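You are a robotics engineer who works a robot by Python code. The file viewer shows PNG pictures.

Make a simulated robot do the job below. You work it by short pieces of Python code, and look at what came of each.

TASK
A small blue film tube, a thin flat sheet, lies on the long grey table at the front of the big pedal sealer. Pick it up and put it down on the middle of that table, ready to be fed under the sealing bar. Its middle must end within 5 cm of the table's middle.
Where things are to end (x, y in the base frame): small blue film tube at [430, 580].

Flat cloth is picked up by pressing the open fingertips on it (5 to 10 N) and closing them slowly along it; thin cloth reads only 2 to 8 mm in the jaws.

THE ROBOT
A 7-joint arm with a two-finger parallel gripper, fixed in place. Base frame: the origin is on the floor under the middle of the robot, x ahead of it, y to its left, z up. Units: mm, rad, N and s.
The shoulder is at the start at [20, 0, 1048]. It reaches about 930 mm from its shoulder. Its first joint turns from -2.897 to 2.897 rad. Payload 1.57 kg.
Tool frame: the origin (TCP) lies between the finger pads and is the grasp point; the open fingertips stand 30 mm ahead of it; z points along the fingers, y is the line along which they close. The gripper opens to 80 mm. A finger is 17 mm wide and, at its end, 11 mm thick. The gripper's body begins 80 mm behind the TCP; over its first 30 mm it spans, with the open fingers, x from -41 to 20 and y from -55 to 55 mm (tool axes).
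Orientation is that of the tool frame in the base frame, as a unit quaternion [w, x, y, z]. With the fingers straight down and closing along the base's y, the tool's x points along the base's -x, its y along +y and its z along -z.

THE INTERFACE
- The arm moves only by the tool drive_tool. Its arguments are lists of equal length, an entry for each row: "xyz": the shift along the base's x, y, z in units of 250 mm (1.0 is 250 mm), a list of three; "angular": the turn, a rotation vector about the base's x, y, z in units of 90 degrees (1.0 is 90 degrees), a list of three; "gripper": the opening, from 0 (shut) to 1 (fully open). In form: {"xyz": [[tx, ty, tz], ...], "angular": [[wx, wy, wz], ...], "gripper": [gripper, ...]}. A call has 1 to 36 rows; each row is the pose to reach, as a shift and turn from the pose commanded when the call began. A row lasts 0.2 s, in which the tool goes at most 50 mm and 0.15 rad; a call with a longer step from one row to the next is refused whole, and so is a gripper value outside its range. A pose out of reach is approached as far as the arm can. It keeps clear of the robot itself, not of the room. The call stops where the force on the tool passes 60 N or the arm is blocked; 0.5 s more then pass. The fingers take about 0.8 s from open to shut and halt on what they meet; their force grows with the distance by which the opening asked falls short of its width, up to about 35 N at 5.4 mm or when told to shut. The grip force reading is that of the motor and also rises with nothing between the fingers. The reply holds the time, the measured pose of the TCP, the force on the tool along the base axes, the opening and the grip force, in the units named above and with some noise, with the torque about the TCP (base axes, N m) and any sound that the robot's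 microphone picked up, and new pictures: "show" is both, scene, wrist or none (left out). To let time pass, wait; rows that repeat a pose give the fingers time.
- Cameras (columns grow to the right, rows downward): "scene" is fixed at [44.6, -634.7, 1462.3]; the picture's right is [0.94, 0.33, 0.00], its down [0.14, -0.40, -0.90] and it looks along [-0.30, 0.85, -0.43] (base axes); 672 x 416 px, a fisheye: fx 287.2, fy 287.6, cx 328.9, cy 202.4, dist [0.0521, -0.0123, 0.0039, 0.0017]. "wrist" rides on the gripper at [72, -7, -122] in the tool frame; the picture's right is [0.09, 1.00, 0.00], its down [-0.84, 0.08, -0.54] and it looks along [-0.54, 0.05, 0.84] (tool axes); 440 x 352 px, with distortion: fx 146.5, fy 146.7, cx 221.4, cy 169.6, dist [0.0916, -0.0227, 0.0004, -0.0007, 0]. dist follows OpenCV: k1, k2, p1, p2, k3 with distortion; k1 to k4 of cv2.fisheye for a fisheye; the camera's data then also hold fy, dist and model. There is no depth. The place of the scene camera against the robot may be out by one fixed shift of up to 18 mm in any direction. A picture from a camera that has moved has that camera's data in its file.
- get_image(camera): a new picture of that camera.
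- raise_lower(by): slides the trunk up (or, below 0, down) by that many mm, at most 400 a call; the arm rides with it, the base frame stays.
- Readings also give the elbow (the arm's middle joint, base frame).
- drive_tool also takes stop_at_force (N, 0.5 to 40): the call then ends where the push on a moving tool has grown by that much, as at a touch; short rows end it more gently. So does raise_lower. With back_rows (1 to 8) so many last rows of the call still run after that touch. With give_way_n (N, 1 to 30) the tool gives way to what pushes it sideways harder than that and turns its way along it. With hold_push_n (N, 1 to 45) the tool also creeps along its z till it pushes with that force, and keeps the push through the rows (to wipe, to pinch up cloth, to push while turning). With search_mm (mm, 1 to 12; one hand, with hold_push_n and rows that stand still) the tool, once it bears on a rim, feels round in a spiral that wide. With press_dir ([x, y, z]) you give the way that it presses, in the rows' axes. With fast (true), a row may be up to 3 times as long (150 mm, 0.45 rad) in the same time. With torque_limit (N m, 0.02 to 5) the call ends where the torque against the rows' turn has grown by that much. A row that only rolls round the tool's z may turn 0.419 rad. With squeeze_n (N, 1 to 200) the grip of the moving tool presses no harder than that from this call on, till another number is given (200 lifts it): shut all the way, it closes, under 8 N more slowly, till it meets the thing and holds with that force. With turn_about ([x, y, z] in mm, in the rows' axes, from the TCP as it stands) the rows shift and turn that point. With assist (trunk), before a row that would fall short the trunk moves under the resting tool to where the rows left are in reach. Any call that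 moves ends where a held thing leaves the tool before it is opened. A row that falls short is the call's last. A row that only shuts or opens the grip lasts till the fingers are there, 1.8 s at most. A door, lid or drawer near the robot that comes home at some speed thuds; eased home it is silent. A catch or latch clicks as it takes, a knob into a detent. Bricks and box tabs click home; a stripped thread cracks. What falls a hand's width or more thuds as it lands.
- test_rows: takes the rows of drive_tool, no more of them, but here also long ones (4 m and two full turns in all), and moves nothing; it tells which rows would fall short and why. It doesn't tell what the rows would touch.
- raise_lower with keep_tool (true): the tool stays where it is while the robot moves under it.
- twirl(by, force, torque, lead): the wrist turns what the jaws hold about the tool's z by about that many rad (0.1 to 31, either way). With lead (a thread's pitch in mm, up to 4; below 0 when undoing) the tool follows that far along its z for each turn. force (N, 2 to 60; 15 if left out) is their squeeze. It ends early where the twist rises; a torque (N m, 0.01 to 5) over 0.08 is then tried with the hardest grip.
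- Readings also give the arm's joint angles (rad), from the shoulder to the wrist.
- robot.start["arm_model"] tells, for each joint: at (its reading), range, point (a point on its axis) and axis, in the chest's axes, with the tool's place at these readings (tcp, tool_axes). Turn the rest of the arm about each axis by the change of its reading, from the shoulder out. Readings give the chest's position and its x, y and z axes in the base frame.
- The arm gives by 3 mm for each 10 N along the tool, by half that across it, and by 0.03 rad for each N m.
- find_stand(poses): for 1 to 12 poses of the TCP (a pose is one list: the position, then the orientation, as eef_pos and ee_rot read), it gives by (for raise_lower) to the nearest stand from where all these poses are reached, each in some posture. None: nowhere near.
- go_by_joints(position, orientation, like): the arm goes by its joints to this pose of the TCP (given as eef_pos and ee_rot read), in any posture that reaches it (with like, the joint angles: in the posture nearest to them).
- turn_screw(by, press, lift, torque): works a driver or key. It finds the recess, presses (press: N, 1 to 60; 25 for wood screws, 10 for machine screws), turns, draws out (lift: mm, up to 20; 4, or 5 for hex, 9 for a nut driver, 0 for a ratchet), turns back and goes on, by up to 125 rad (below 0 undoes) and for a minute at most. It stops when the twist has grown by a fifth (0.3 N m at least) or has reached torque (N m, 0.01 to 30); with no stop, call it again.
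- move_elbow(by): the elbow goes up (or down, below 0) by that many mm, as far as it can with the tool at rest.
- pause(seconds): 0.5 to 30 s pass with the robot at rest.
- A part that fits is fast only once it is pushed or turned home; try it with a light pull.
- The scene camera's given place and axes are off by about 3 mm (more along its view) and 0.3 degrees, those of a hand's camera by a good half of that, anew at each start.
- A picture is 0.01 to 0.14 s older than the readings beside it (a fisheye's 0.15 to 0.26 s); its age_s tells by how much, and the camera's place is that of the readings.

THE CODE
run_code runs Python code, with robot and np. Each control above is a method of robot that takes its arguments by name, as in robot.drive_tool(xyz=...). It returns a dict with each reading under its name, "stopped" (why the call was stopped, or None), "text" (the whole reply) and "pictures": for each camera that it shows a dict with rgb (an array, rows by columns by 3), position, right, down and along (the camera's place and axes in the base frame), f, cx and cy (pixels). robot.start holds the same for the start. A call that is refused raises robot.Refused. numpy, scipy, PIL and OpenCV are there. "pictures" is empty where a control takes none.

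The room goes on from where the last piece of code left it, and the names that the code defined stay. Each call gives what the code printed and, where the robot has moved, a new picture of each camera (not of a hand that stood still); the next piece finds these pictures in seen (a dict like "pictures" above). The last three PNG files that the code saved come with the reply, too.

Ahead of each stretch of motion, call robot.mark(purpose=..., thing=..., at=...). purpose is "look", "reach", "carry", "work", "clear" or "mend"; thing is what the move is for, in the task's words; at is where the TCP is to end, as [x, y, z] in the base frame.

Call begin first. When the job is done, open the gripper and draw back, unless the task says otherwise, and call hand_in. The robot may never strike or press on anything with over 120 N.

Request:
begin()

```text
The code runs in /workdir/runs/start0.
time_s: 0.0
eef_pos: [286.6, 415.3, 1014.6]
ee_rot: [0.0, 0.0, 1.0, 0.0]
force: [-0.2, 0.3, -0.7]
ft_torque: [0.0, -0.03, -0.01]
width: 80.0
grasp_force: 0.0
joint angles: [-0.946, 0.412, 0.072, 1.634, -0.031, 1.098, 1.026]
elbow: [116.9, 147.2, 1365.3]
trunk travel left (down, up): [-228.0, 252.0]
chest position: [0.2, 0.0, 1047.8]
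chest axes: [[1.0, 0.0, 0.0], [0.0, 1.0, 0.0], [0.0, 0.0, 1.0]]
at 0 s; pictures: scene, wrist
```

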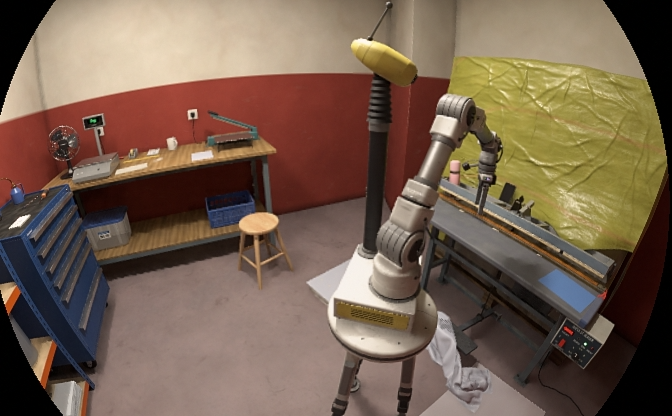

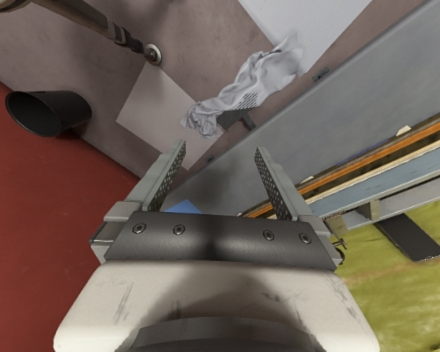

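```python
import cv2
from PIL import Image
print(robot.start.keys())
for k,p in robot.start['pictures'].items():
    print(k,{a:b for a,b in p.items() if a!='rgb'})
print(robot.start['arm_model'])
P0=robot.start['pictures']
s=P0['scene']['rgb']
Image.fromarray(s[150:390,400:660]).resize((1300,1200),Image.BICUBIC).save('s.png')
Image.fromarray(P0['wrist']['rgb']).resize((1320,1056),Image.BICUBIC).save('w.png')
```

```text
dict_keys(['stopped', 'text', 'time_s', 'eef_pos', 'ee_rot', 'force', 'ft_torque', 'width', 'grasp_force', 'joint angles', 'elbow', 'trunk travel left (down, up)', 'chest position', 'chest axes', 'pictures', 'arm_model'])
scene {'position': array([  44.6, -634.7, 1462.3]), 'right': array([0.9445, 0.3284, 0.    ]), 'down': array([ 0.1399, -0.4024, -0.9047]), 'along': array([-0.2971,  0.8545, -0.426 ]), 'f': 287.2, 'cx': 328.9, 'cy': 202.4, 'fy': 287.6, 'dist': array([ 0.0521, -0.0123,  0.0039,  0.0017]), 'model': 'fisheye', 'age_s': 0.241}
wrist {'position': array([ 213.8,  409.7, 1136.6]), 'right': array([-9.160e-02,  9.958e-01,  9.000e-04]), 'down': array([0.8374, 0.0765, 0.5413]), 'along': array([ 0.5389,  0.0503, -0.8408]), 'f': 146.5, 'cx': 221.4, 'cy': 169.6, 'fy': 146.7, 'dist': array([ 0.0916, -0.0227,  0.0004, -0.0007,  0.    ]), 'model': 'radial', 'age_s': 0.028}
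{'at': [-0.94649, 0.41103, 0.07086, 1.63433, -0.03176, 1.09711, 1.0259], 'range': [[-2.86234, 2.86234], [-1.46608, 2.05949], [-2.56563, 2.56563], [0.03491, 2.56563], [-2.86234, 2.86234], [-2.00713, 2.00713], [-3.00197, 3.00197]], 'point': [[20.0, 0.0, -140.0], [20.0, 0.0, 0.0], [45.2, 35.0, 99.0], [120.4, 143.5, 316.4], [179.6, 239.1, 297.2], [286.2, 415.1, 191.7], [286.2, 415.1, 121.7]], 'axis': [[0.0, 0.0, -1.0], [-0.8114, 0.5845, 0.0], [0.2336, 0.3243, 0.9167], [-0.8473, 0.5304, 0.0283], [0.4612, 0.7611, -0.4561], [-0.8552, 0.5182, 0.0], [0.0001, 0.0, -1.0]], 'slides': [False, False, False, False, False, False, False], 'tcp': [286.2, 415.1, -33.3], 'tool_axes': [[-1.0, -0.0001, -0.0001], [-0.0001, 1.0, 0.0], [0.0001, 0.0, -1.0]]}
at 0 s; pictures: s.png, w.png
```

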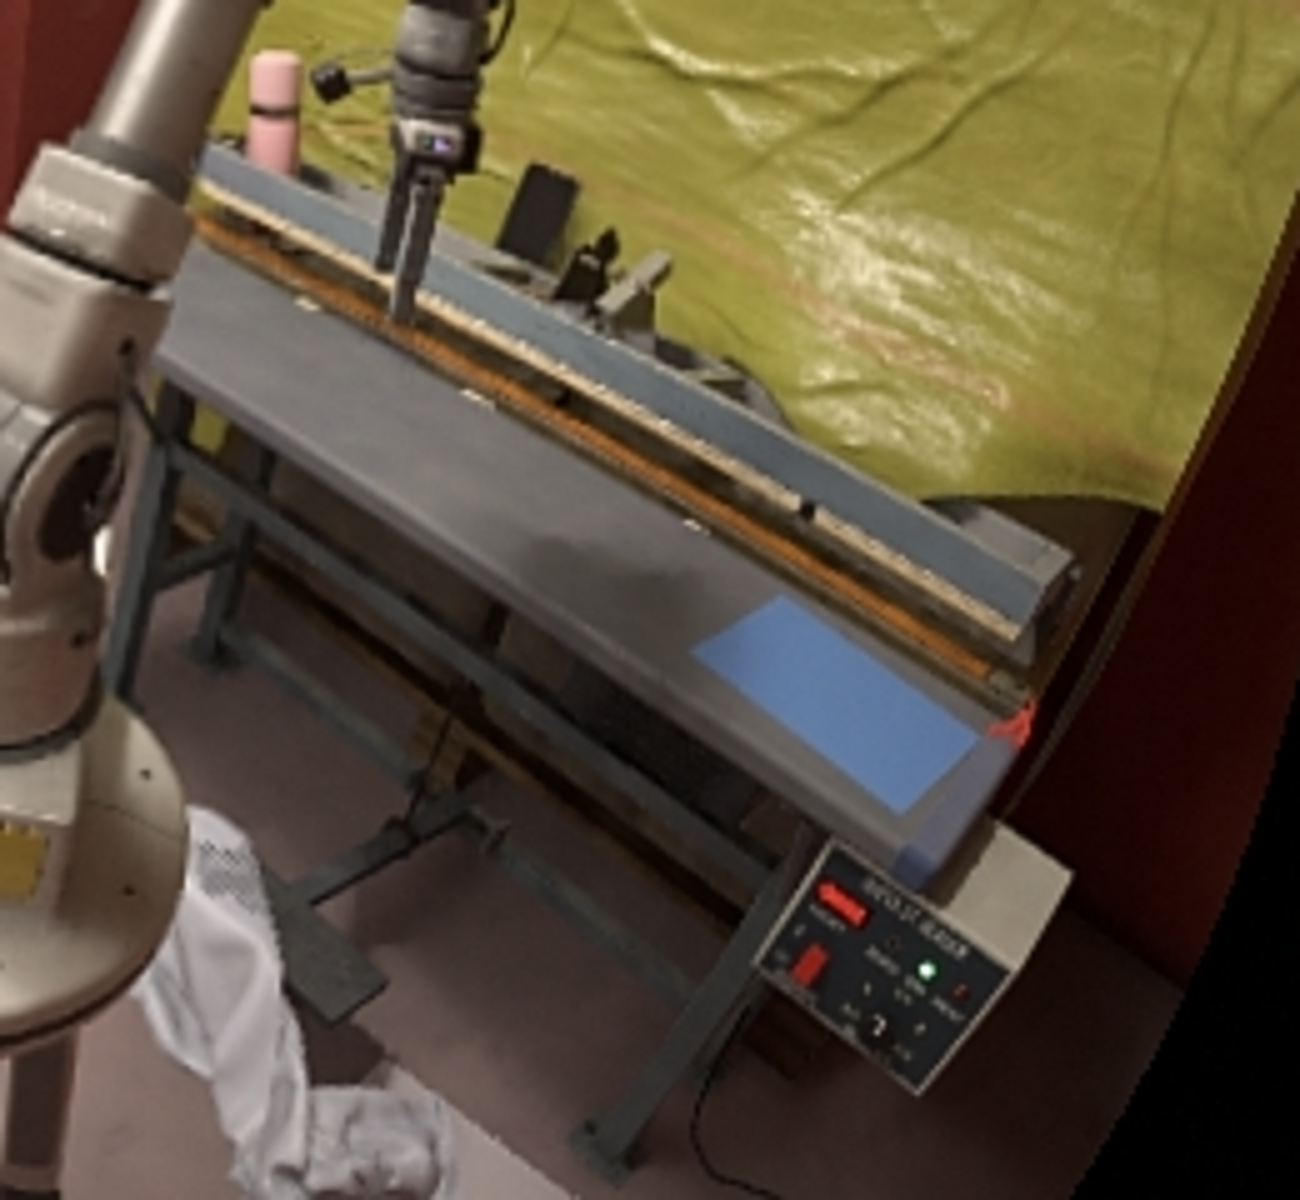

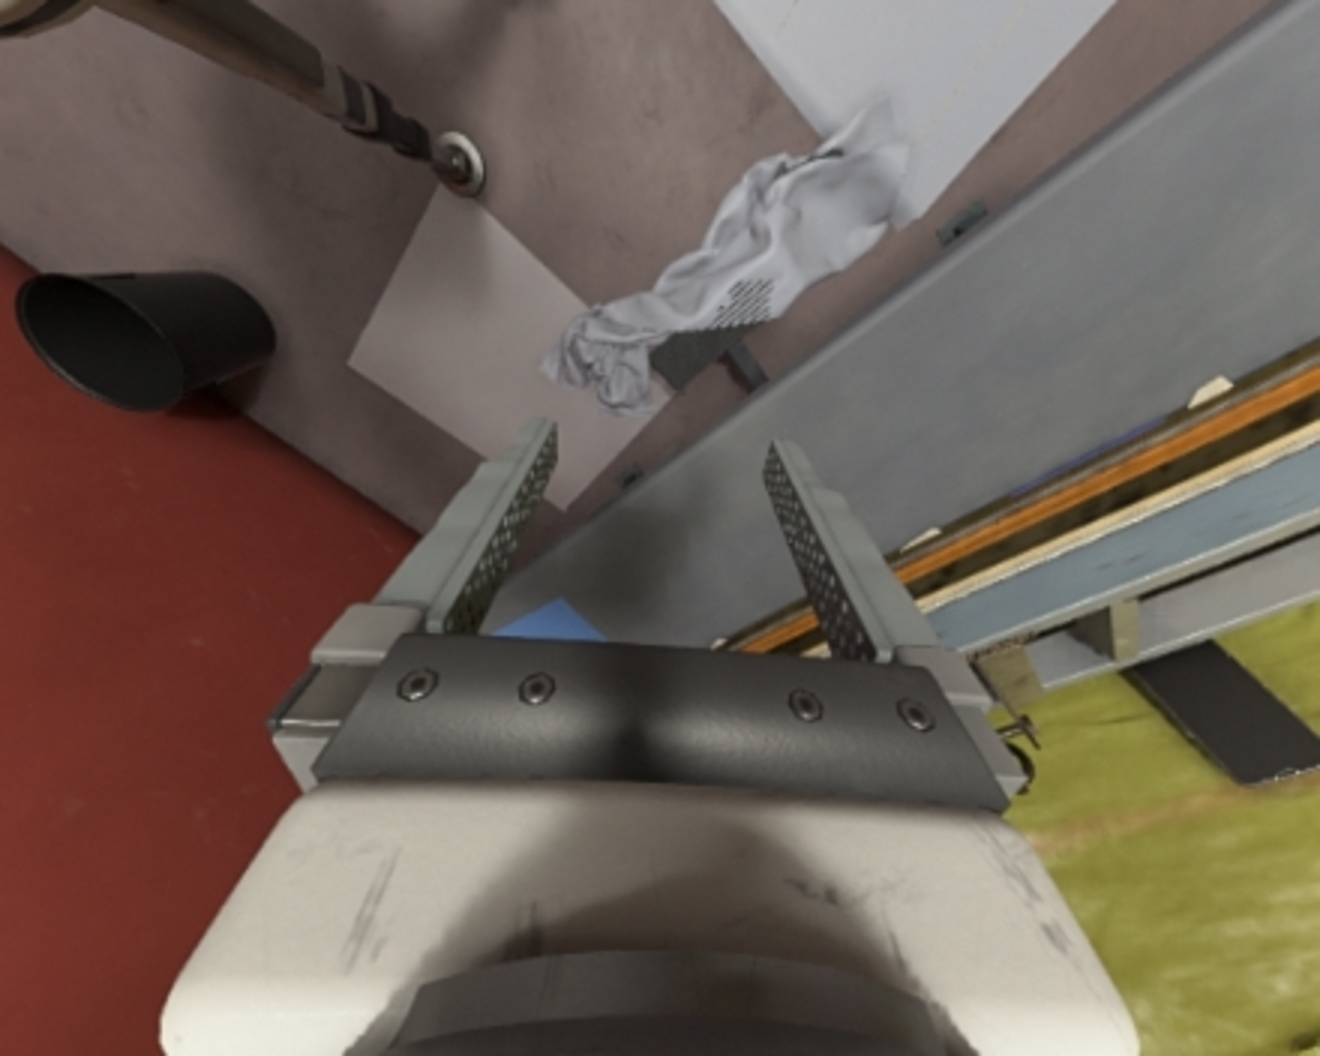

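```python
def ray(p,u,v):
    K=np.array([[p['f'],0,p['cx']],[0,p.get('fy',p['f']),p['cy']],[0,0,1.]])
    pt=np.array([[[u,v]]],float)
    if p['model']=='fisheye':
        x,y=cv2.fisheye.undistortPoints(pt,K,np.array(p['dist'],float))[0,0]
    else:
        x,y=cv2.undistortPointsIter(pt,K,np.array(p['dist'],float),None,None,(3,100,1e-9))[0,0]
    d=x*np.array(p['right'])+y*np.array(p['down'])+np.array(p['along'])
    return np.array(p['position']),d/np.linalg.norm(d)
def proj(p,X):
    X=np.atleast_2d(np.array(X,float))-p['position']
    c=np.stack([X@p['right'],X@p['down'],X@p['along']],1)
    K=np.array([[p['f'],0,p['cx']],[0,p.get('fy',p['f']),p['cy']],[0,0,1.]])
    if p['model']=='fisheye':
        return cv2.fisheye.projectPoints(c[None],np.zeros(3),np.zeros(3),K,np.array(p['dist'],float))[0][0]
    return cv2.projectPoints(c,np.zeros(3),np.zeros(3),K,np.array(p['dist'],float))[0][:,0]
def tri(*rs):
    A=np.zeros((3,3));b=np.zeros(3)
    for o,d in rs:
        M=np.eye(3)-np.outer(d,d);A+=M;b+=M@o
    X=np.linalg.solve(A,b)
    return X,[round(float(np.linalg.norm(np.cross(X-o,d))),1) for o,d in rs]
def onz(r,z):
    o,d=r;return o+d*(z-o[2])/d[2]
S=lambda u,v:ray(P0['scene'],400+(u+.5)/5-.5,150+(v+.5)/5-.5)
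W=lambda u,v:ray(P0['wrist'],(u+.5)/3-.5,(v+.5)/3-.5)
np.set_printoptions(precision=1,suppress=True)
for a,b in [((692,652),(560,598)),((308,303),(1210,392)),((478,398),(922,538)),((697,526),(718,643)),((382,272),(778,440)),((401,322),(543,420))]:
    print(tri(S(*a),W(*b)))
for z in (780,800,820,850):
    print(z,[onz(S(*a),z) for a in [(692,652),(783,596),(980,738),(903,815)]])
    print('  table',[onz(S(*a),z) for a in [(160,350),(500,570),(900,850),(930,868),(1015,745),(190,245)]])
```

```text
(array([590.5, 323.8, 771. ]), [10.2, 10.2])
(array([286.8, 790.9, 820.3]), [0.4, 0.4])
(array([455. , 680.6, 790.2]), [8.1, 8.1])
(array([651.7, 517. , 771.2]), [12.1, 12.1])
(array([ 275.8,  451.2, 1006.6]), [7.5, 7.5])
(array([ 280.5,  374.1, 1000.3]), [9.3, 9.3])
780 [array([596.3, 321.9, 780. ]), array([717.9, 421. , 780. ]), array([854.2, 250. , 780. ]), array([734.4, 149.8, 780. ])]
  table [array([132.9, 711.6, 780. ]), array([438.1, 402.4, 780. ]), array([717. , 111.9, 780. ]), array([737.9,  95.6, 780. ]), array([889.3, 245.1, 780. ]), array([166.1, 998.1, 780. ])]
800 [array([580.1, 293.9, 800. ]), array([698.1, 390.1, 800. ]), array([830.5, 224. , 800. ]), array([714.2, 126.8, 800. ])]
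  table [array([130.4, 672.2, 800. ]), array([426.6, 372. , 800. ]), array([697.2,  90. , 800. ]), array([717.6,  74.1, 800. ]), array([864.6, 219.3, 800. ]), array([162.6, 950.2, 800. ])]
820 [array([563.9, 265.8, 820. ]), array([678.4, 359.1, 820. ]), array([806.7, 198.1, 820. ]), array([694. , 103.8, 820. ])]
  table [array([127.8, 632.7, 820. ]), array([415. , 341.6, 820. ]), array([677.5,  68.1, 820. ]), array([697.2,  52.7, 820. ]), array([839.8, 193.5, 820. ]), array([159. , 902.4, 820. ])]
850 [array([539.7, 223.8, 850. ]), array([648.8, 312.7, 850. ]), array([771.1, 159.2, 850. ]), array([663.6,  69.3, 850. ])]
  table [array([123.9, 573.5, 850. ]), array([397.7, 296. , 850. ]), array([648. ,  35.3, 850. ]), array([666.7,  20.6, 850. ]), array([802.7, 154.8, 850. ]), array([153.6, 830.6, 850. ])]
at 0 s; pictures: none, as the robot has not moved
```

```python
def stack(cam,n=6):
    ps=[robot.get_image(camera=cam)['pictures'][cam] for _ in range(n)]
    p=dict(ps[-1]);p['rgb']=np.mean([q['rgb'] for q in ps],0).astype(np.uint8);return p
sc=stack('scene');wr=stack('wrist')
def crop(p,u0,v0,u1,v1,k,name,pts=None,gam=1):
    im=cv2.resize(p['rgb'][v0:v1,u0:u1],None,fx=k,fy=k,interpolation=cv2.INTER_CUBIC)
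    im=(255*(im/255.)**gam).astype(np.uint8).copy()
    if pts is not None:
        for u,v in pts:
            cv2.circle(im,(int((u-u0+.5)*k),int((v-v0+.5)*k)),3,(255,0,0),-1)
    Image.fromarray(im).save(name)
tips=[[286.6+dx,415.3+dy,984.6] for dx in(-8.5,8.5) for dy in(-51,-40,40,51)]
crop(sc,455,150,525,230,14,'a.png',proj(sc,tips))
crop(wr,0,0,440,240,3,'b.png',proj(wr,tips),.8)
crop(sc,300,250,560,416,5,'c.png',None,.7)
```

```text
at 0 s; pictures: a.png, b.png, c.png
```

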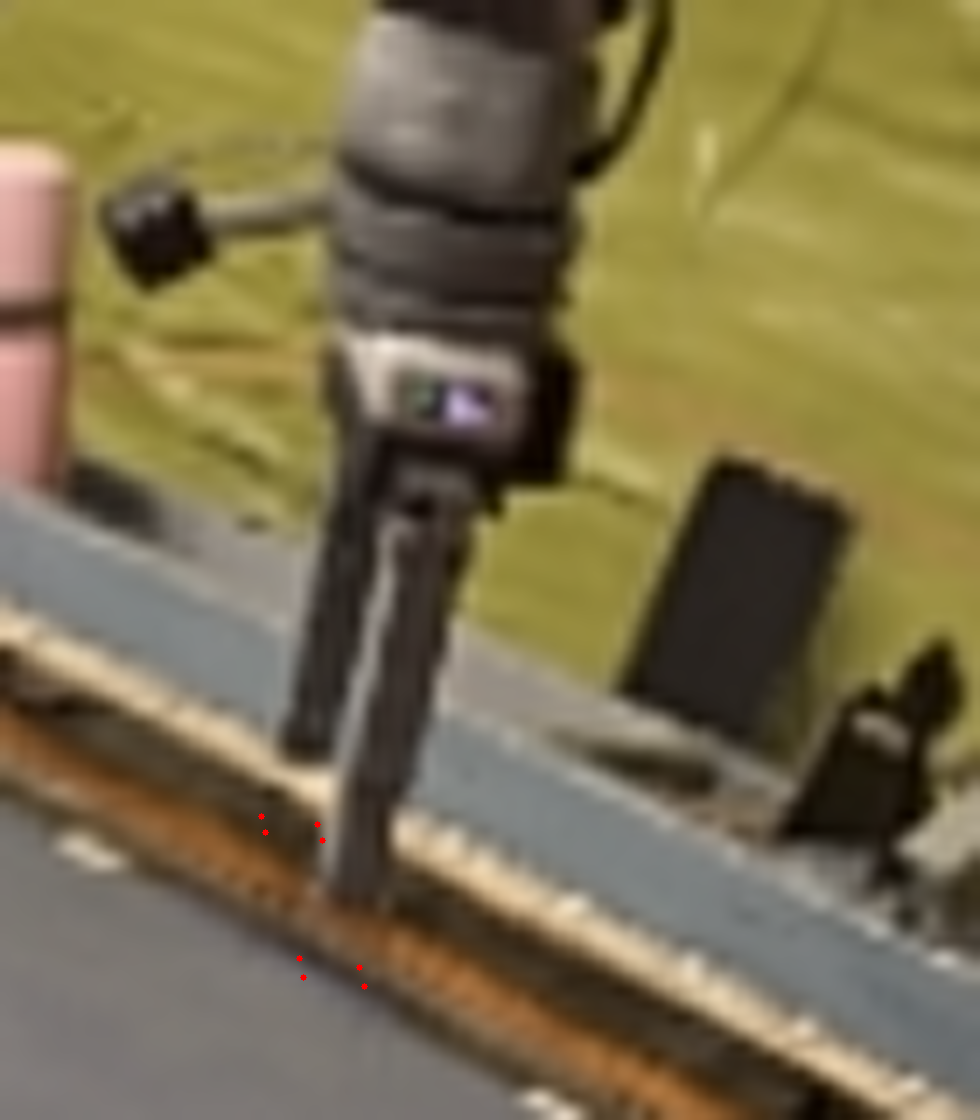

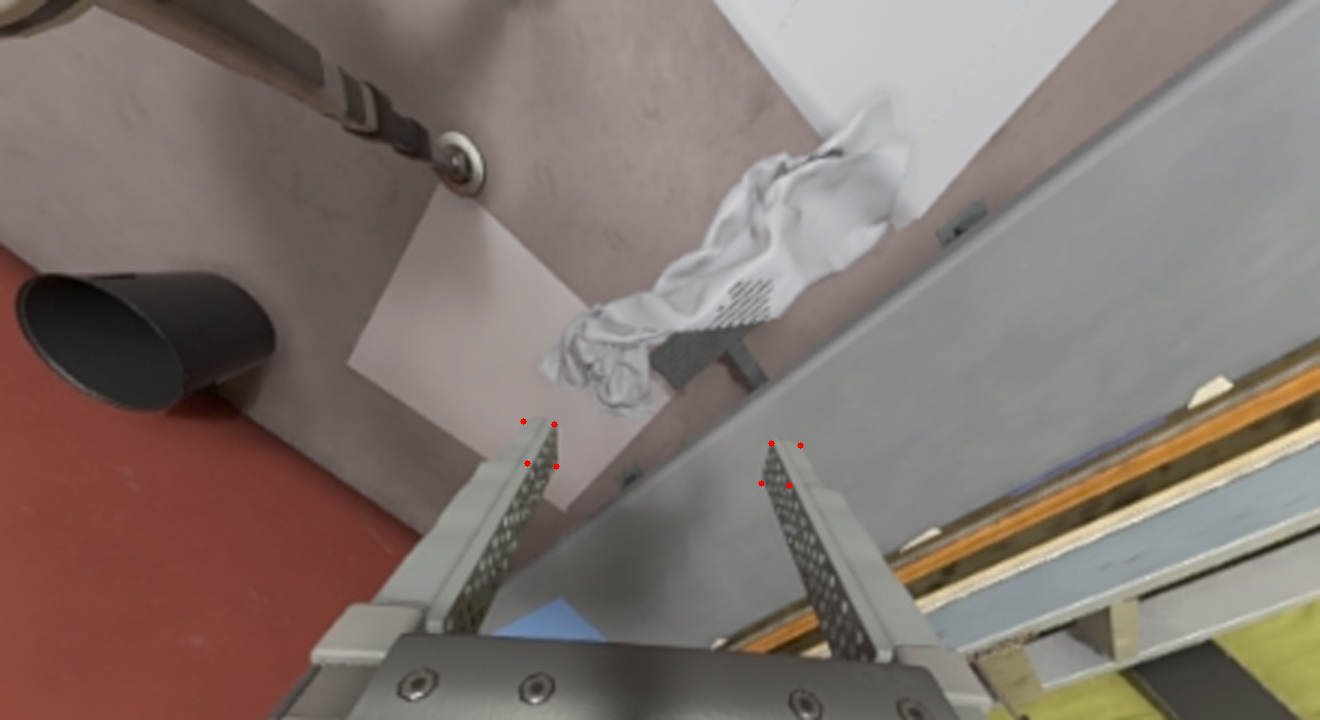

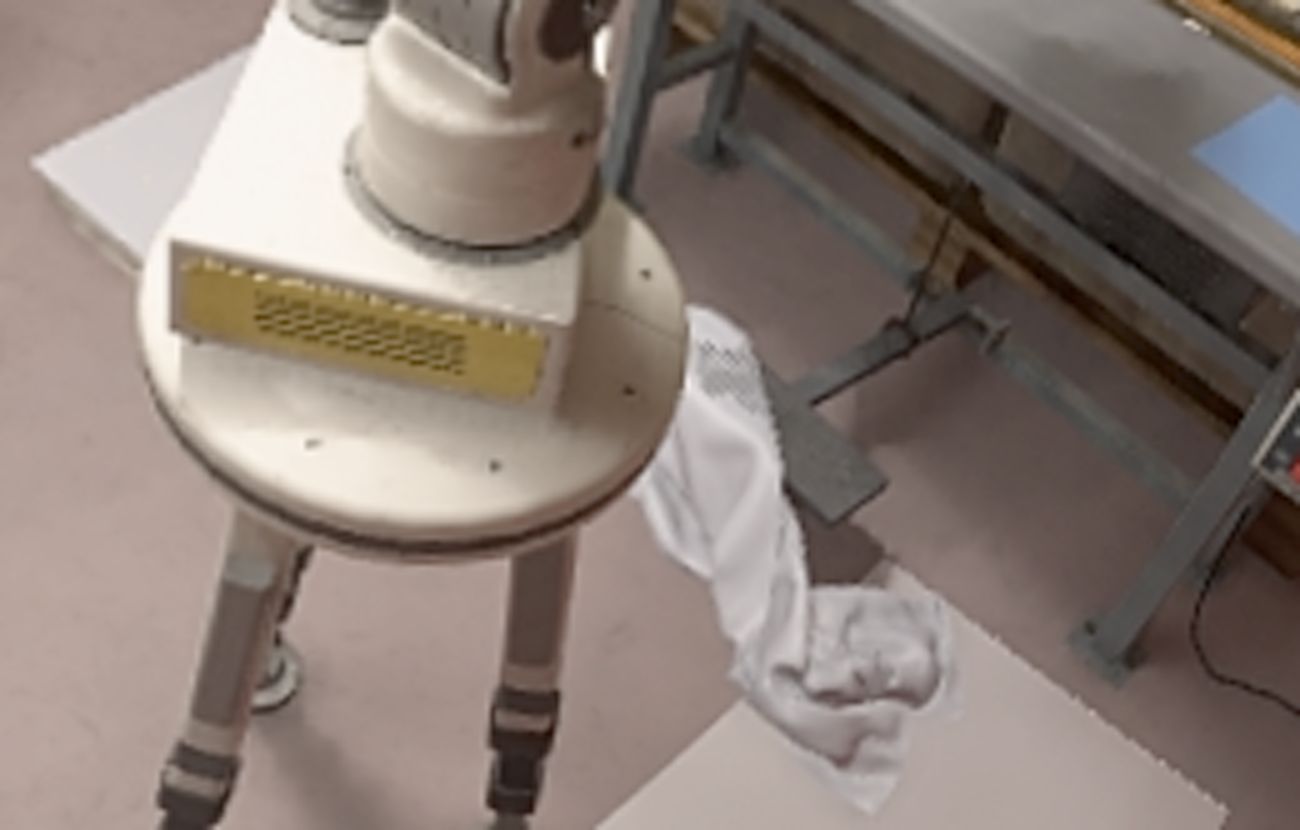

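```python
from scipy.optimize import least_squares
def px(u0,v0,k,u,v):return u0+(u+.5)/k-.5,v0+(v+.5)/k-.5
known=[([286.6,415.3-47,984.6],px(455,150,14,355,905)),([286.6,415.3+41,984.6],px(455,150,14,305,760))]
pairs=[(px(400,150,5,692,652),px(0,0,3,560,598)),(px(400,150,5,478,398),px(0,0,3,922,538)),(px(400,150,5,308,303),px(0,0,3,1210,392)),
(px(300,250,5,1228,812),px(0,0,3,565,511)),(px(300,250,5,888,482),px(0,0,3,680,391)),(px(300,250,5,1090,630),px(0,0,3,634,476)),(px(300,250,5,872,812),px(0,0,3,540,370))]
def sh(s):
    p=dict(sc);p['position']=sc['position']+s;return p
def res(s):
    r=[]
    for X,uv in known:r+=list(proj(sh(s),X)[0]-uv)
    for a,b in pairs:
        X,_=tri(ray(sh(s),*a),ray(wr,*b));r+=list(proj(sh(s),X)[0]-a)
    return np.r_[r,s/12]
o=least_squares(res,np.zeros(3),loss='soft_l1',diff_step=None);print(o.x,o.fun)
SH=o.x;scc=sh(SH)
for a,b in pairs:print(tri(ray(scc,*a),ray(wr,*b)))
def top(p,z,x0=0,x1=1000,y0=0,y1=1100,k=1):
    xs,ys=np.meshgrid(np.arange(x0,x1,1/k),np.arange(y1,y0,-1/k))
    X=np.stack([xs.ravel(),ys.ravel(),np.full(xs.size,z)],1)
    uv=proj(p,X).astype(np.float32)
    d=X-p['position'];c=d@p['along']/np.linalg.norm(d,axis=1)
    uv[c<(.45 if p['model']!='fisheye' else .1)]=-10
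    uv=uv.reshape(xs.shape+(2,))
    return cv2.remap(p['rgb'],uv[...,0],uv[...,1],cv2.INTER_CUBIC)
Image.fromarray(np.hstack([top(scc,780),top(wr,780)])).save('t.png')
```

```text
[ -1.7  -2.9 -21. ] [-0.1 -0.3  0.5  0.4 -0.5  0.3 -0.2  0.1  0.3  0.  -0.4  0.1 -0.2  0.
 -0.   0.  -0.2  0.  -0.1 -0.2 -1.7]
(array([594.2, 321. , 755.9]), [2.3, 2.3])
(array([465.4, 698.9, 762.4]), [1.3, 1.3])
(array([296.8, 849.8, 771.5]), [1.7, 1.7])
(array([984. , 170. ,  -9.9]), [2.4, 2.4])
(array([529.9, 473.5, 139.4]), [1.3, 1.3])
(array([816.4, 376.9,  31.8]), [0.1, 0.1])
(array([551.7, 128. ,  11.2]), [0.8, 0.8])
at 0 s; pictures: t.png
```

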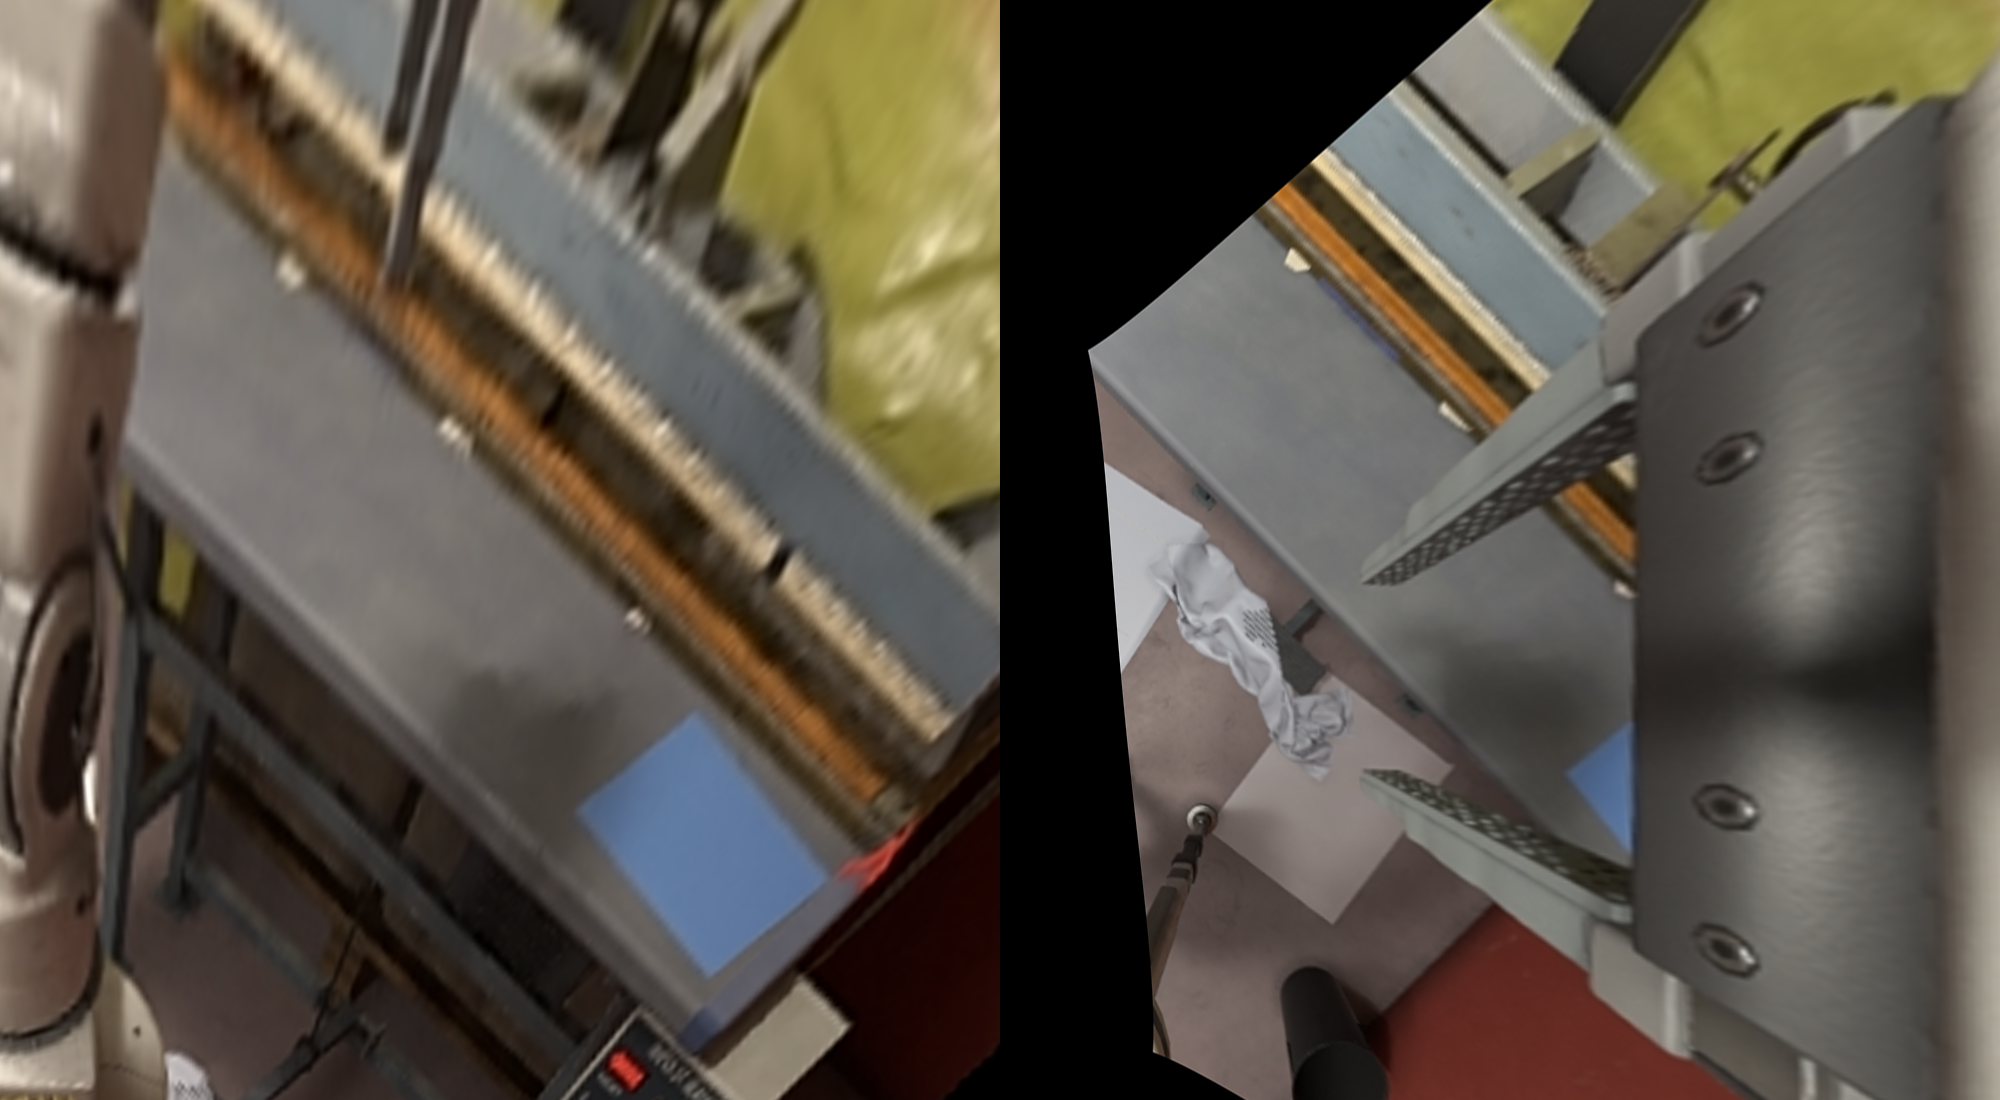

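```python
from scipy.spatial.transform import Rotation as R
S=lambda u,v:ray(scc,*px(400,150,5,u,v))
ZT=758
C=np.array([onz(S(*a),ZT) for a in [(692,652),(783,596),(980,738),(903,815)]]);print(C,C.mean(0))
for i in range(4):
    e=C[(i+1)%4]-C[i];print(np.linalg.norm(e),np.degrees(np.arctan2(e[1],e[0])))
def line(s1,s2,w1,w2):
    o1,a=S(*s1);_,b=S(*s2);n=np.cross(a,b)
    out=[]
    for w in(w1,w2):
        o,d=W(*w);out.append(o+d*((o1-o)@n)/(d@n))
    return out
print('front',line((160,345),(890,845),(1320,10),(700,460)))
print('back',line((200,243),(985,720),(1320,338),(790,612)))
print('bar top',line((210,143),(1035,590),(1320,505),(960,650)))
print('bar low',line((200,178),(1020,628),(1320,440),(930,612)))
a=top(scc,ZT);b=top(wr,ZT)
for im in(a,b):cv2.circle(im,(430,1100-580),50,(255,0,0),1)
Image.fromarray(np.hstack([a,b])).save('t.png')
R0=R.from_quat([0,1,0,0])
def quat(yaw):
    q=(R.from_euler('z',yaw,degrees=True)*R0).as_quat();return [q[3],*q[:3]]
c=C.mean(0)
for yaw in(40,-50,0):
    print(yaw,robot.find_stand(poses=[[c[0],c[1],780]+quat(yaw),[c[0],c[1],950]+quat(yaw),[430,580,780]+quat(yaw)])['text'])
```

```text
[[595.4 320.4 758. ]
 [717.2 419.7 758. ]
 [853.7 248.4 758. ]
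 [733.7 148.  758. ]] [725.  284.1 758. ]
157.12782609696828 39.19096668745181
219.06429951363435 -51.45156725473507
156.4238157665511 -140.08469120292932
221.03485573478025 128.7399006756884
front [array([ 83.4, 776.4, 756. ]), array([403.2, 461.9, 745.8])]
back [array([254.4, 907.3, 765.2]), array([604.3, 602.1, 740. ])]
bar top [array([332.9, 825.4, 887.7]), array([499.7, 687.9, 874.6])]
bar low [array([307.6, 861.1, 840.7]), array([494.7, 680.4, 837.1])]
40 by: None
-50 by: None
0 by: None
at 0 s; pictures: scene, wrist, t.png
```

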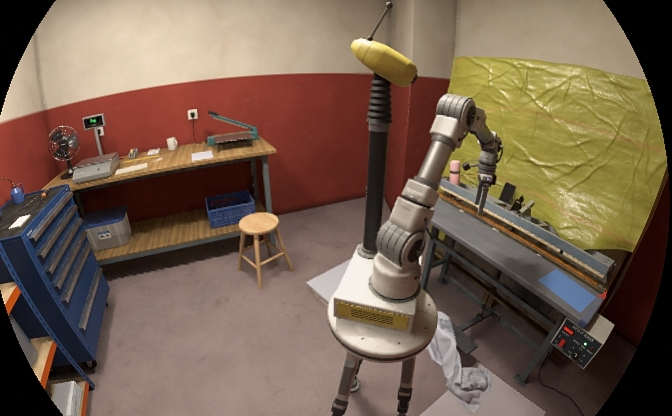

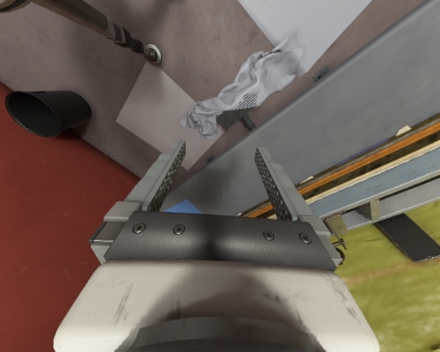

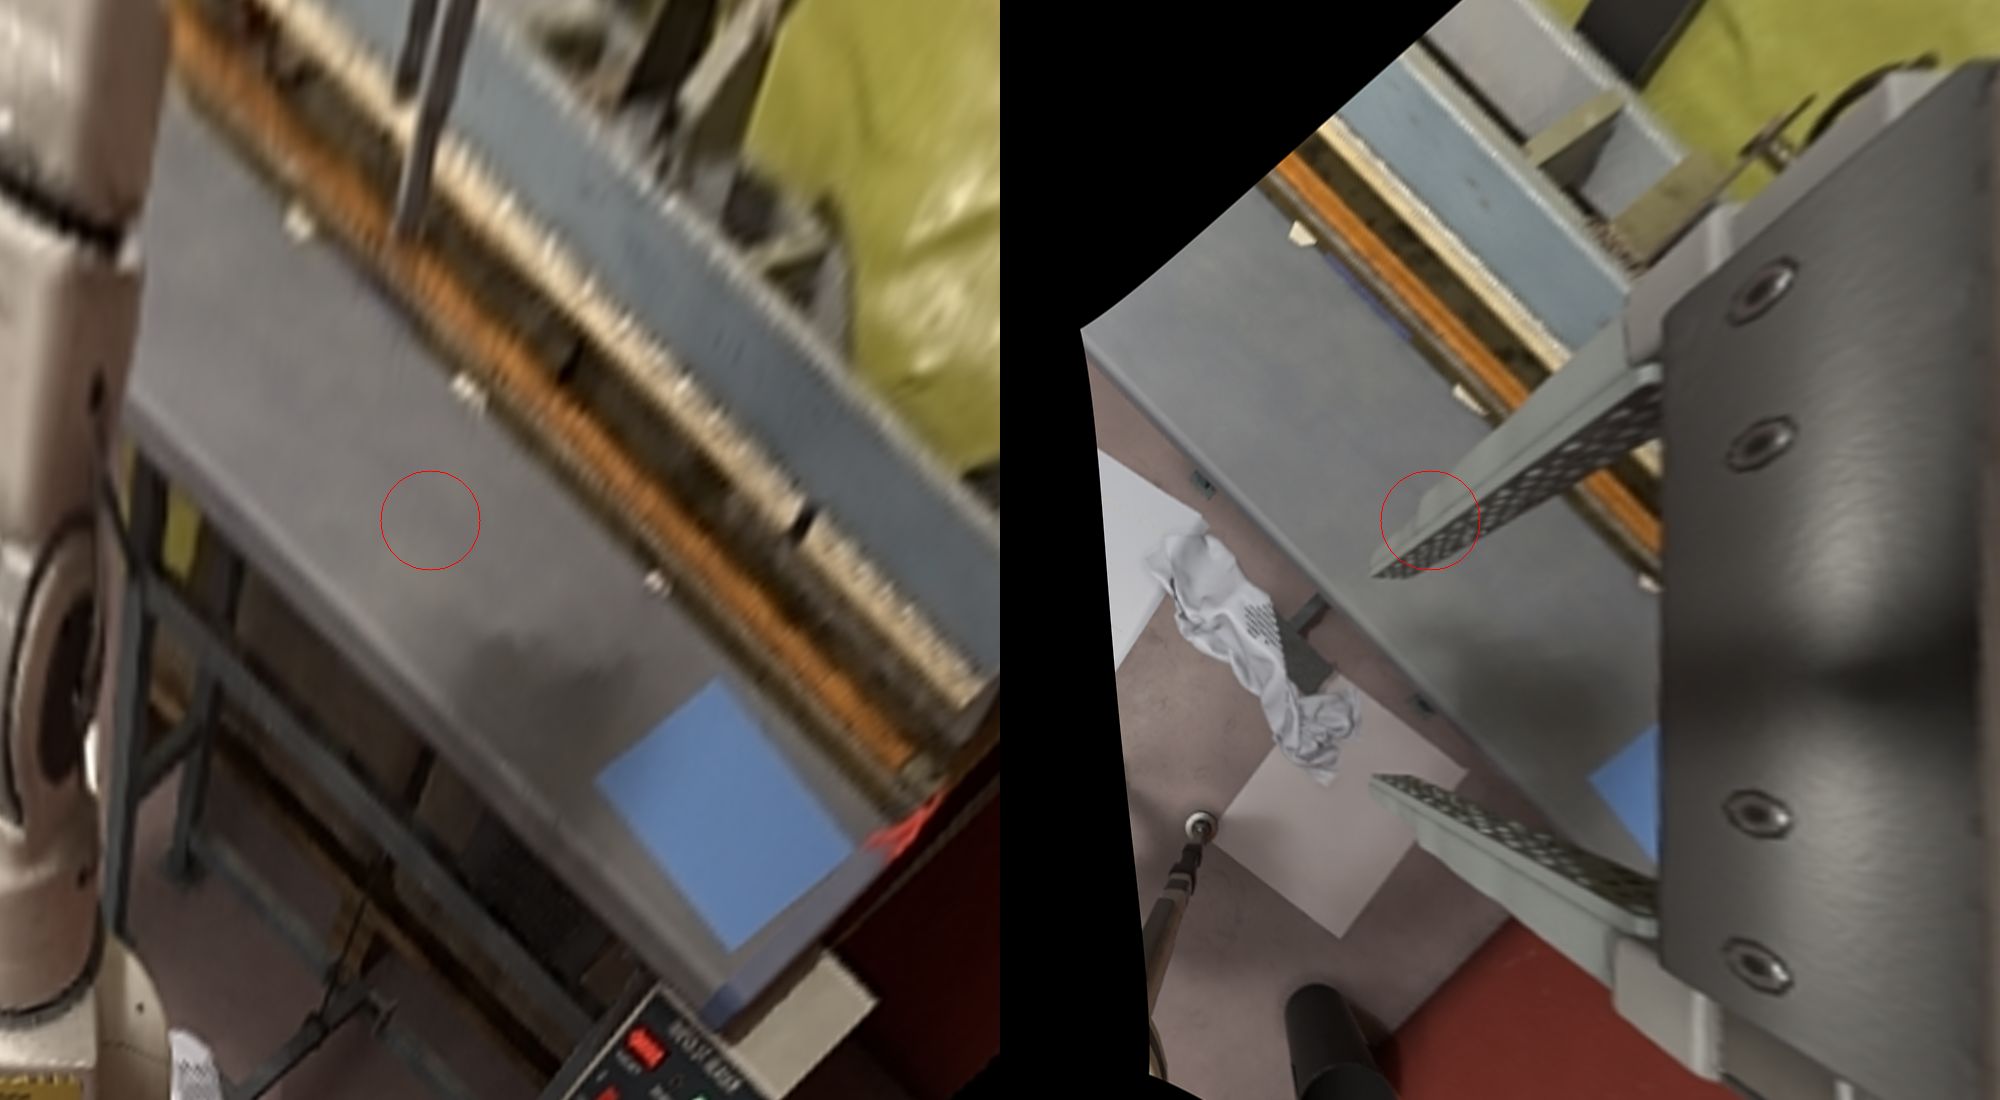

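```python
def ori(yaw,lean):
    return R.from_euler('z',yaw,degrees=True)*R.from_euler('y',-lean,degrees=True)*R0
def rot(r):
    w,x,y,z=r['ee_rot'];return R.from_quat([x,y,z,w])
def wq(Rr):
    q=Rr.as_quat();return [q[3],*q[:3]]
def rows(p0,r0,ps,rs,gs):
    return dict(xyz=[((np.array(p)-p0)/250).tolist() for p in ps],angular=[((r*r0.inv()).as_rotvec()/(np.pi/2)).tolist() for r in rs],gripper=[float(g) for g in gs])
def slerp(a,b,t):return R.from_rotvec((b*a.inv()).as_rotvec()*t)*a
def ease(n):
    t=np.arange(1,n+1)/n;return t*t*(3-2*t)
def bez(P,t):
    P=[np.array(p,float) for p in P]
    while len(P)>1:P=[a+(b-a)*t for a,b in zip(P,P[1:])]
    return P[0]
u=lambda a:np.array([np.cos(np.radians(a)),np.sin(np.radians(a)),0])
G=c+48*u(129);T=np.array([430,580,ZT])+48*u(137)
p0=np.array(robot.start['eef_pos']);r0=rot(robot.start)
for lean in(12,15,18,21):
    Rg=ori(39,lean);z=Rg.apply([0,0,1]);Rt=ori(47,lean)
    ps=[G-30*z+[0,0,70],G-30*z-[0,0,20],G-30*z+[0,0,190],T-30*Rt.apply([0,0,1])+[0,0,190],T-30*Rt.apply([0,0,1])-[0,0,15]]
    print(lean,z*100,robot.test_rows(**rows(p0,r0,ps,[Rg]*3+[Rt]*2,[1]*5))['text'])
```

```text
12 [ 16.2  13.1 -97.8] would fall short: row 3 (row 3: the arm is stretched; short by 44.0 mm and 0.0 rad; another posture of the arm reaches the last pose; with assist the robot looks for a place from which the rows are in reach)
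15 [ 20.1  16.3 -96.6] every row is in reach
18 [ 24.   19.4 -95.1] every row is in reach
21 [ 27.9  22.6 -93.4] every row is in reach
at 0 s; pictures: scene, wrist
```

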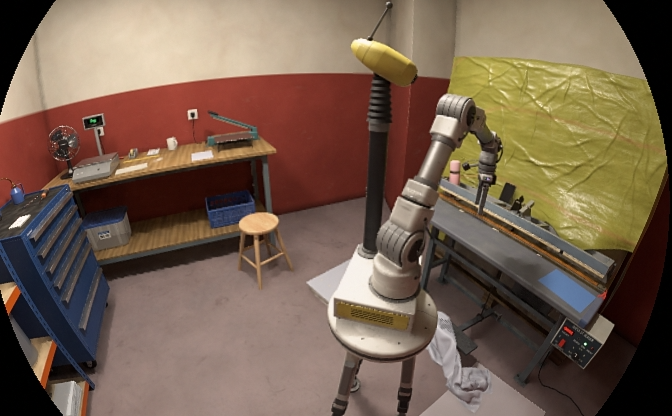

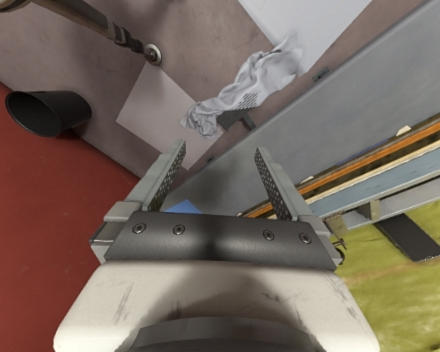

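```python
Rg=ori(39,15);zg=Rg.apply([0,0,1])
pre=G-30*zg+[0,0,55]
robot.mark(purpose='reach',thing='small blue film tube',at=(G-30*zg).tolist())
ts=ease(17)
r=robot.drive_tool(**rows(p0,r0,[bez([p0,pre+[-70,10,110],pre],t) for t in ts],[slerp(r0,Rg,min(1,t*1.15)) for t in ts],[1]*len(ts)))
print(r['text'])
w1=stack('wrist');s1=stack('scene');s1['position']=s1['position']+SH
crop(w1,0,0,440,352,3,'w.png',proj(w1,np.vstack([C,G])))
crop(s1,460,170,640,340,6,'s.png')
```

```text
time_s: 3.7
eef_pos: [688.5, 316.4, 841.9]
ee_rot: [0.12, -0.33, 0.935, 0.047]
force: [0.0, -0.2, -0.5]
ft_torque: [0.0, 0.02, -0.02]
width: 80.0
grasp_force: 0.1
joint angles: [-0.361, 1.23, 0.187, 0.677, -0.119, 0.993, -0.223]
elbow: [345.7, 128.1, 1138.8]
joints allow a turn about the tool's z of: [3.491, -2.967]
trunk travel left (down, up): [-228.0, 252.0]
chest position: [0.3, 0.0, 1047.8]
chest axes: [[1.0, 0.0, -0.0001], [0.0, 1.0, 0.0], [0.0001, 0.0, 1.0]]
at 4 s; pictures: scene, wrist, w.png, s.png
```

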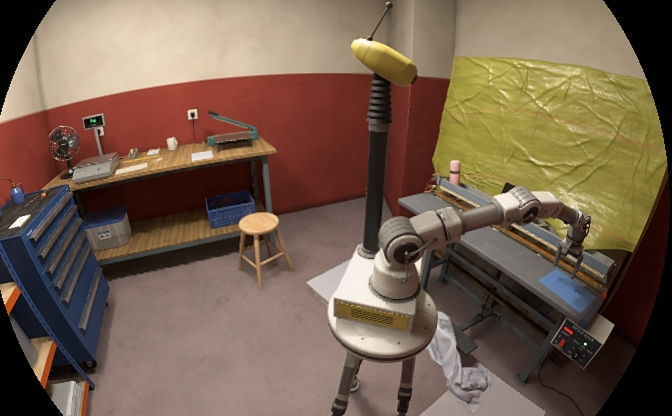

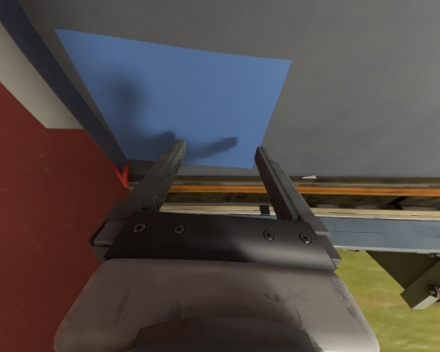

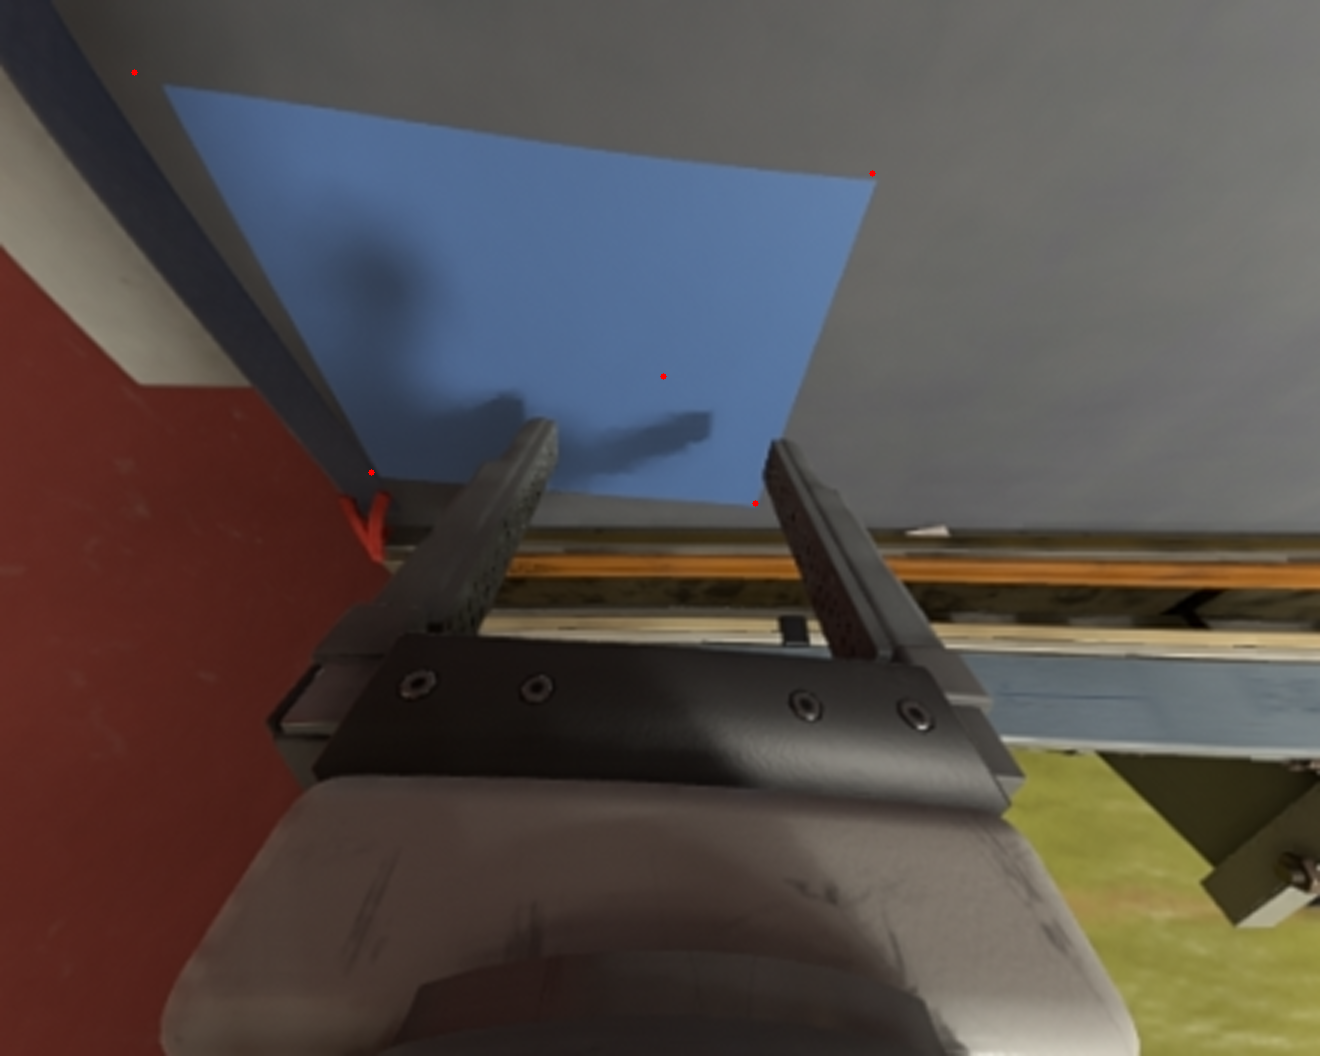

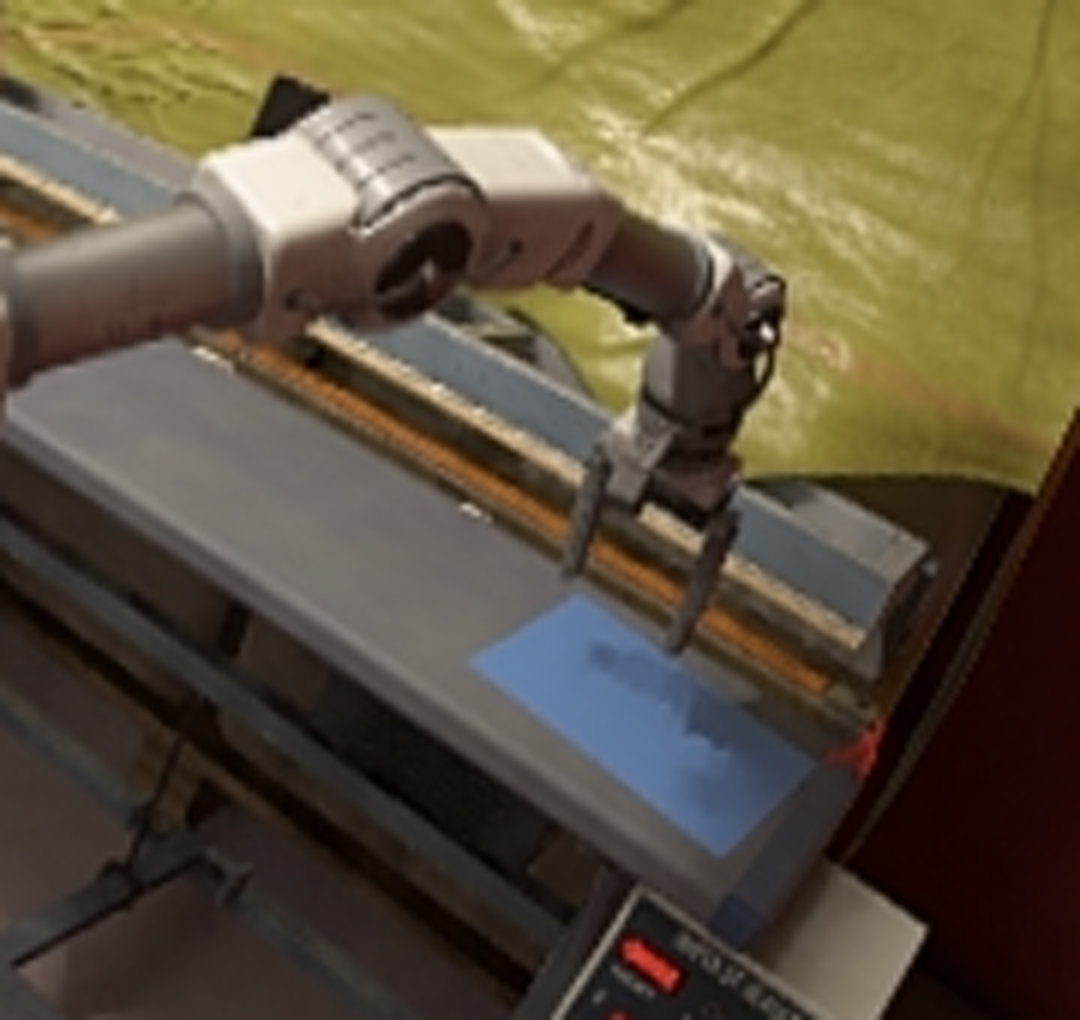

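```python
W1=lambda a,b:ray(w1,*px(0,0,3,a,b))
wc=[(877,181),(757,505),(381,478),(163,85)];scs=[(692,652),(783,596),(980,738),(903,815)]
for a,b in zip(wc,scs):print(tri(W1(*a),S(*b)))
print(tri(W1(877,181),W(560,598)))
for z in(750,754,758):
    C1=np.array([onz(W1(*a),z) for a in wc]);print(C1,C1.mean(0),[round(np.linalg.norm(C1[i]-C1[i-1])) for i in range(4)],(C1-G)@u(129),(C1-G)@u(39))
print(rot(r).as_matrix()*1000)
```

```text
(array([595.9, 323.2, 756.9]), [1.0, 1.0])
(array([719.3, 424.1, 755.4]), [0.6, 0.6])
(array([858.9, 253.8, 754.2]), [0.4, 0.4])
(array([735.6, 151.7, 754.1]), [1.4, 1.4])
(array([593.9, 322.6, 754.9]), [2.3, 2.3])
[[594.5 326.8 750. ]
 [721.9 429.6 750. ]
 [865.  254.  750. ]
 [736.6 150.3 750. ]] [729.5 290.2 750. ] [227, 164, 227, 165] [  67.3   67.  -159.5 -159.3] [-74.6  89.1  89.8 -75.2]
[[594.8 325.1 754. ]
 [719.6 425.8 754. ]
 [859.7 253.8 754. ]
 [734.  152.4 754. ]] [727.1 289.3 754. ] [222, 160, 222, 162] [  65.8   65.5 -156.3 -156.1] [-75.4  85.   85.6 -75.9]
[[595.2 323.5 758. ]
 [717.3 422.  758. ]
 [854.5 253.7 758. ]
 [731.5 154.4 758. ]] [724.6 288.4 758. ] [217, 157, 217, 158] [  64.3   64.  -153.1 -152.9] [-76.1  80.8  81.5 -76.6]
[[-753.3 -628.5  193.4]
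 [-606.   777.7  167.1]
 [-255.5    8.7 -966.8]]
at 4 s; pictures: none, as the robot has not moved
```

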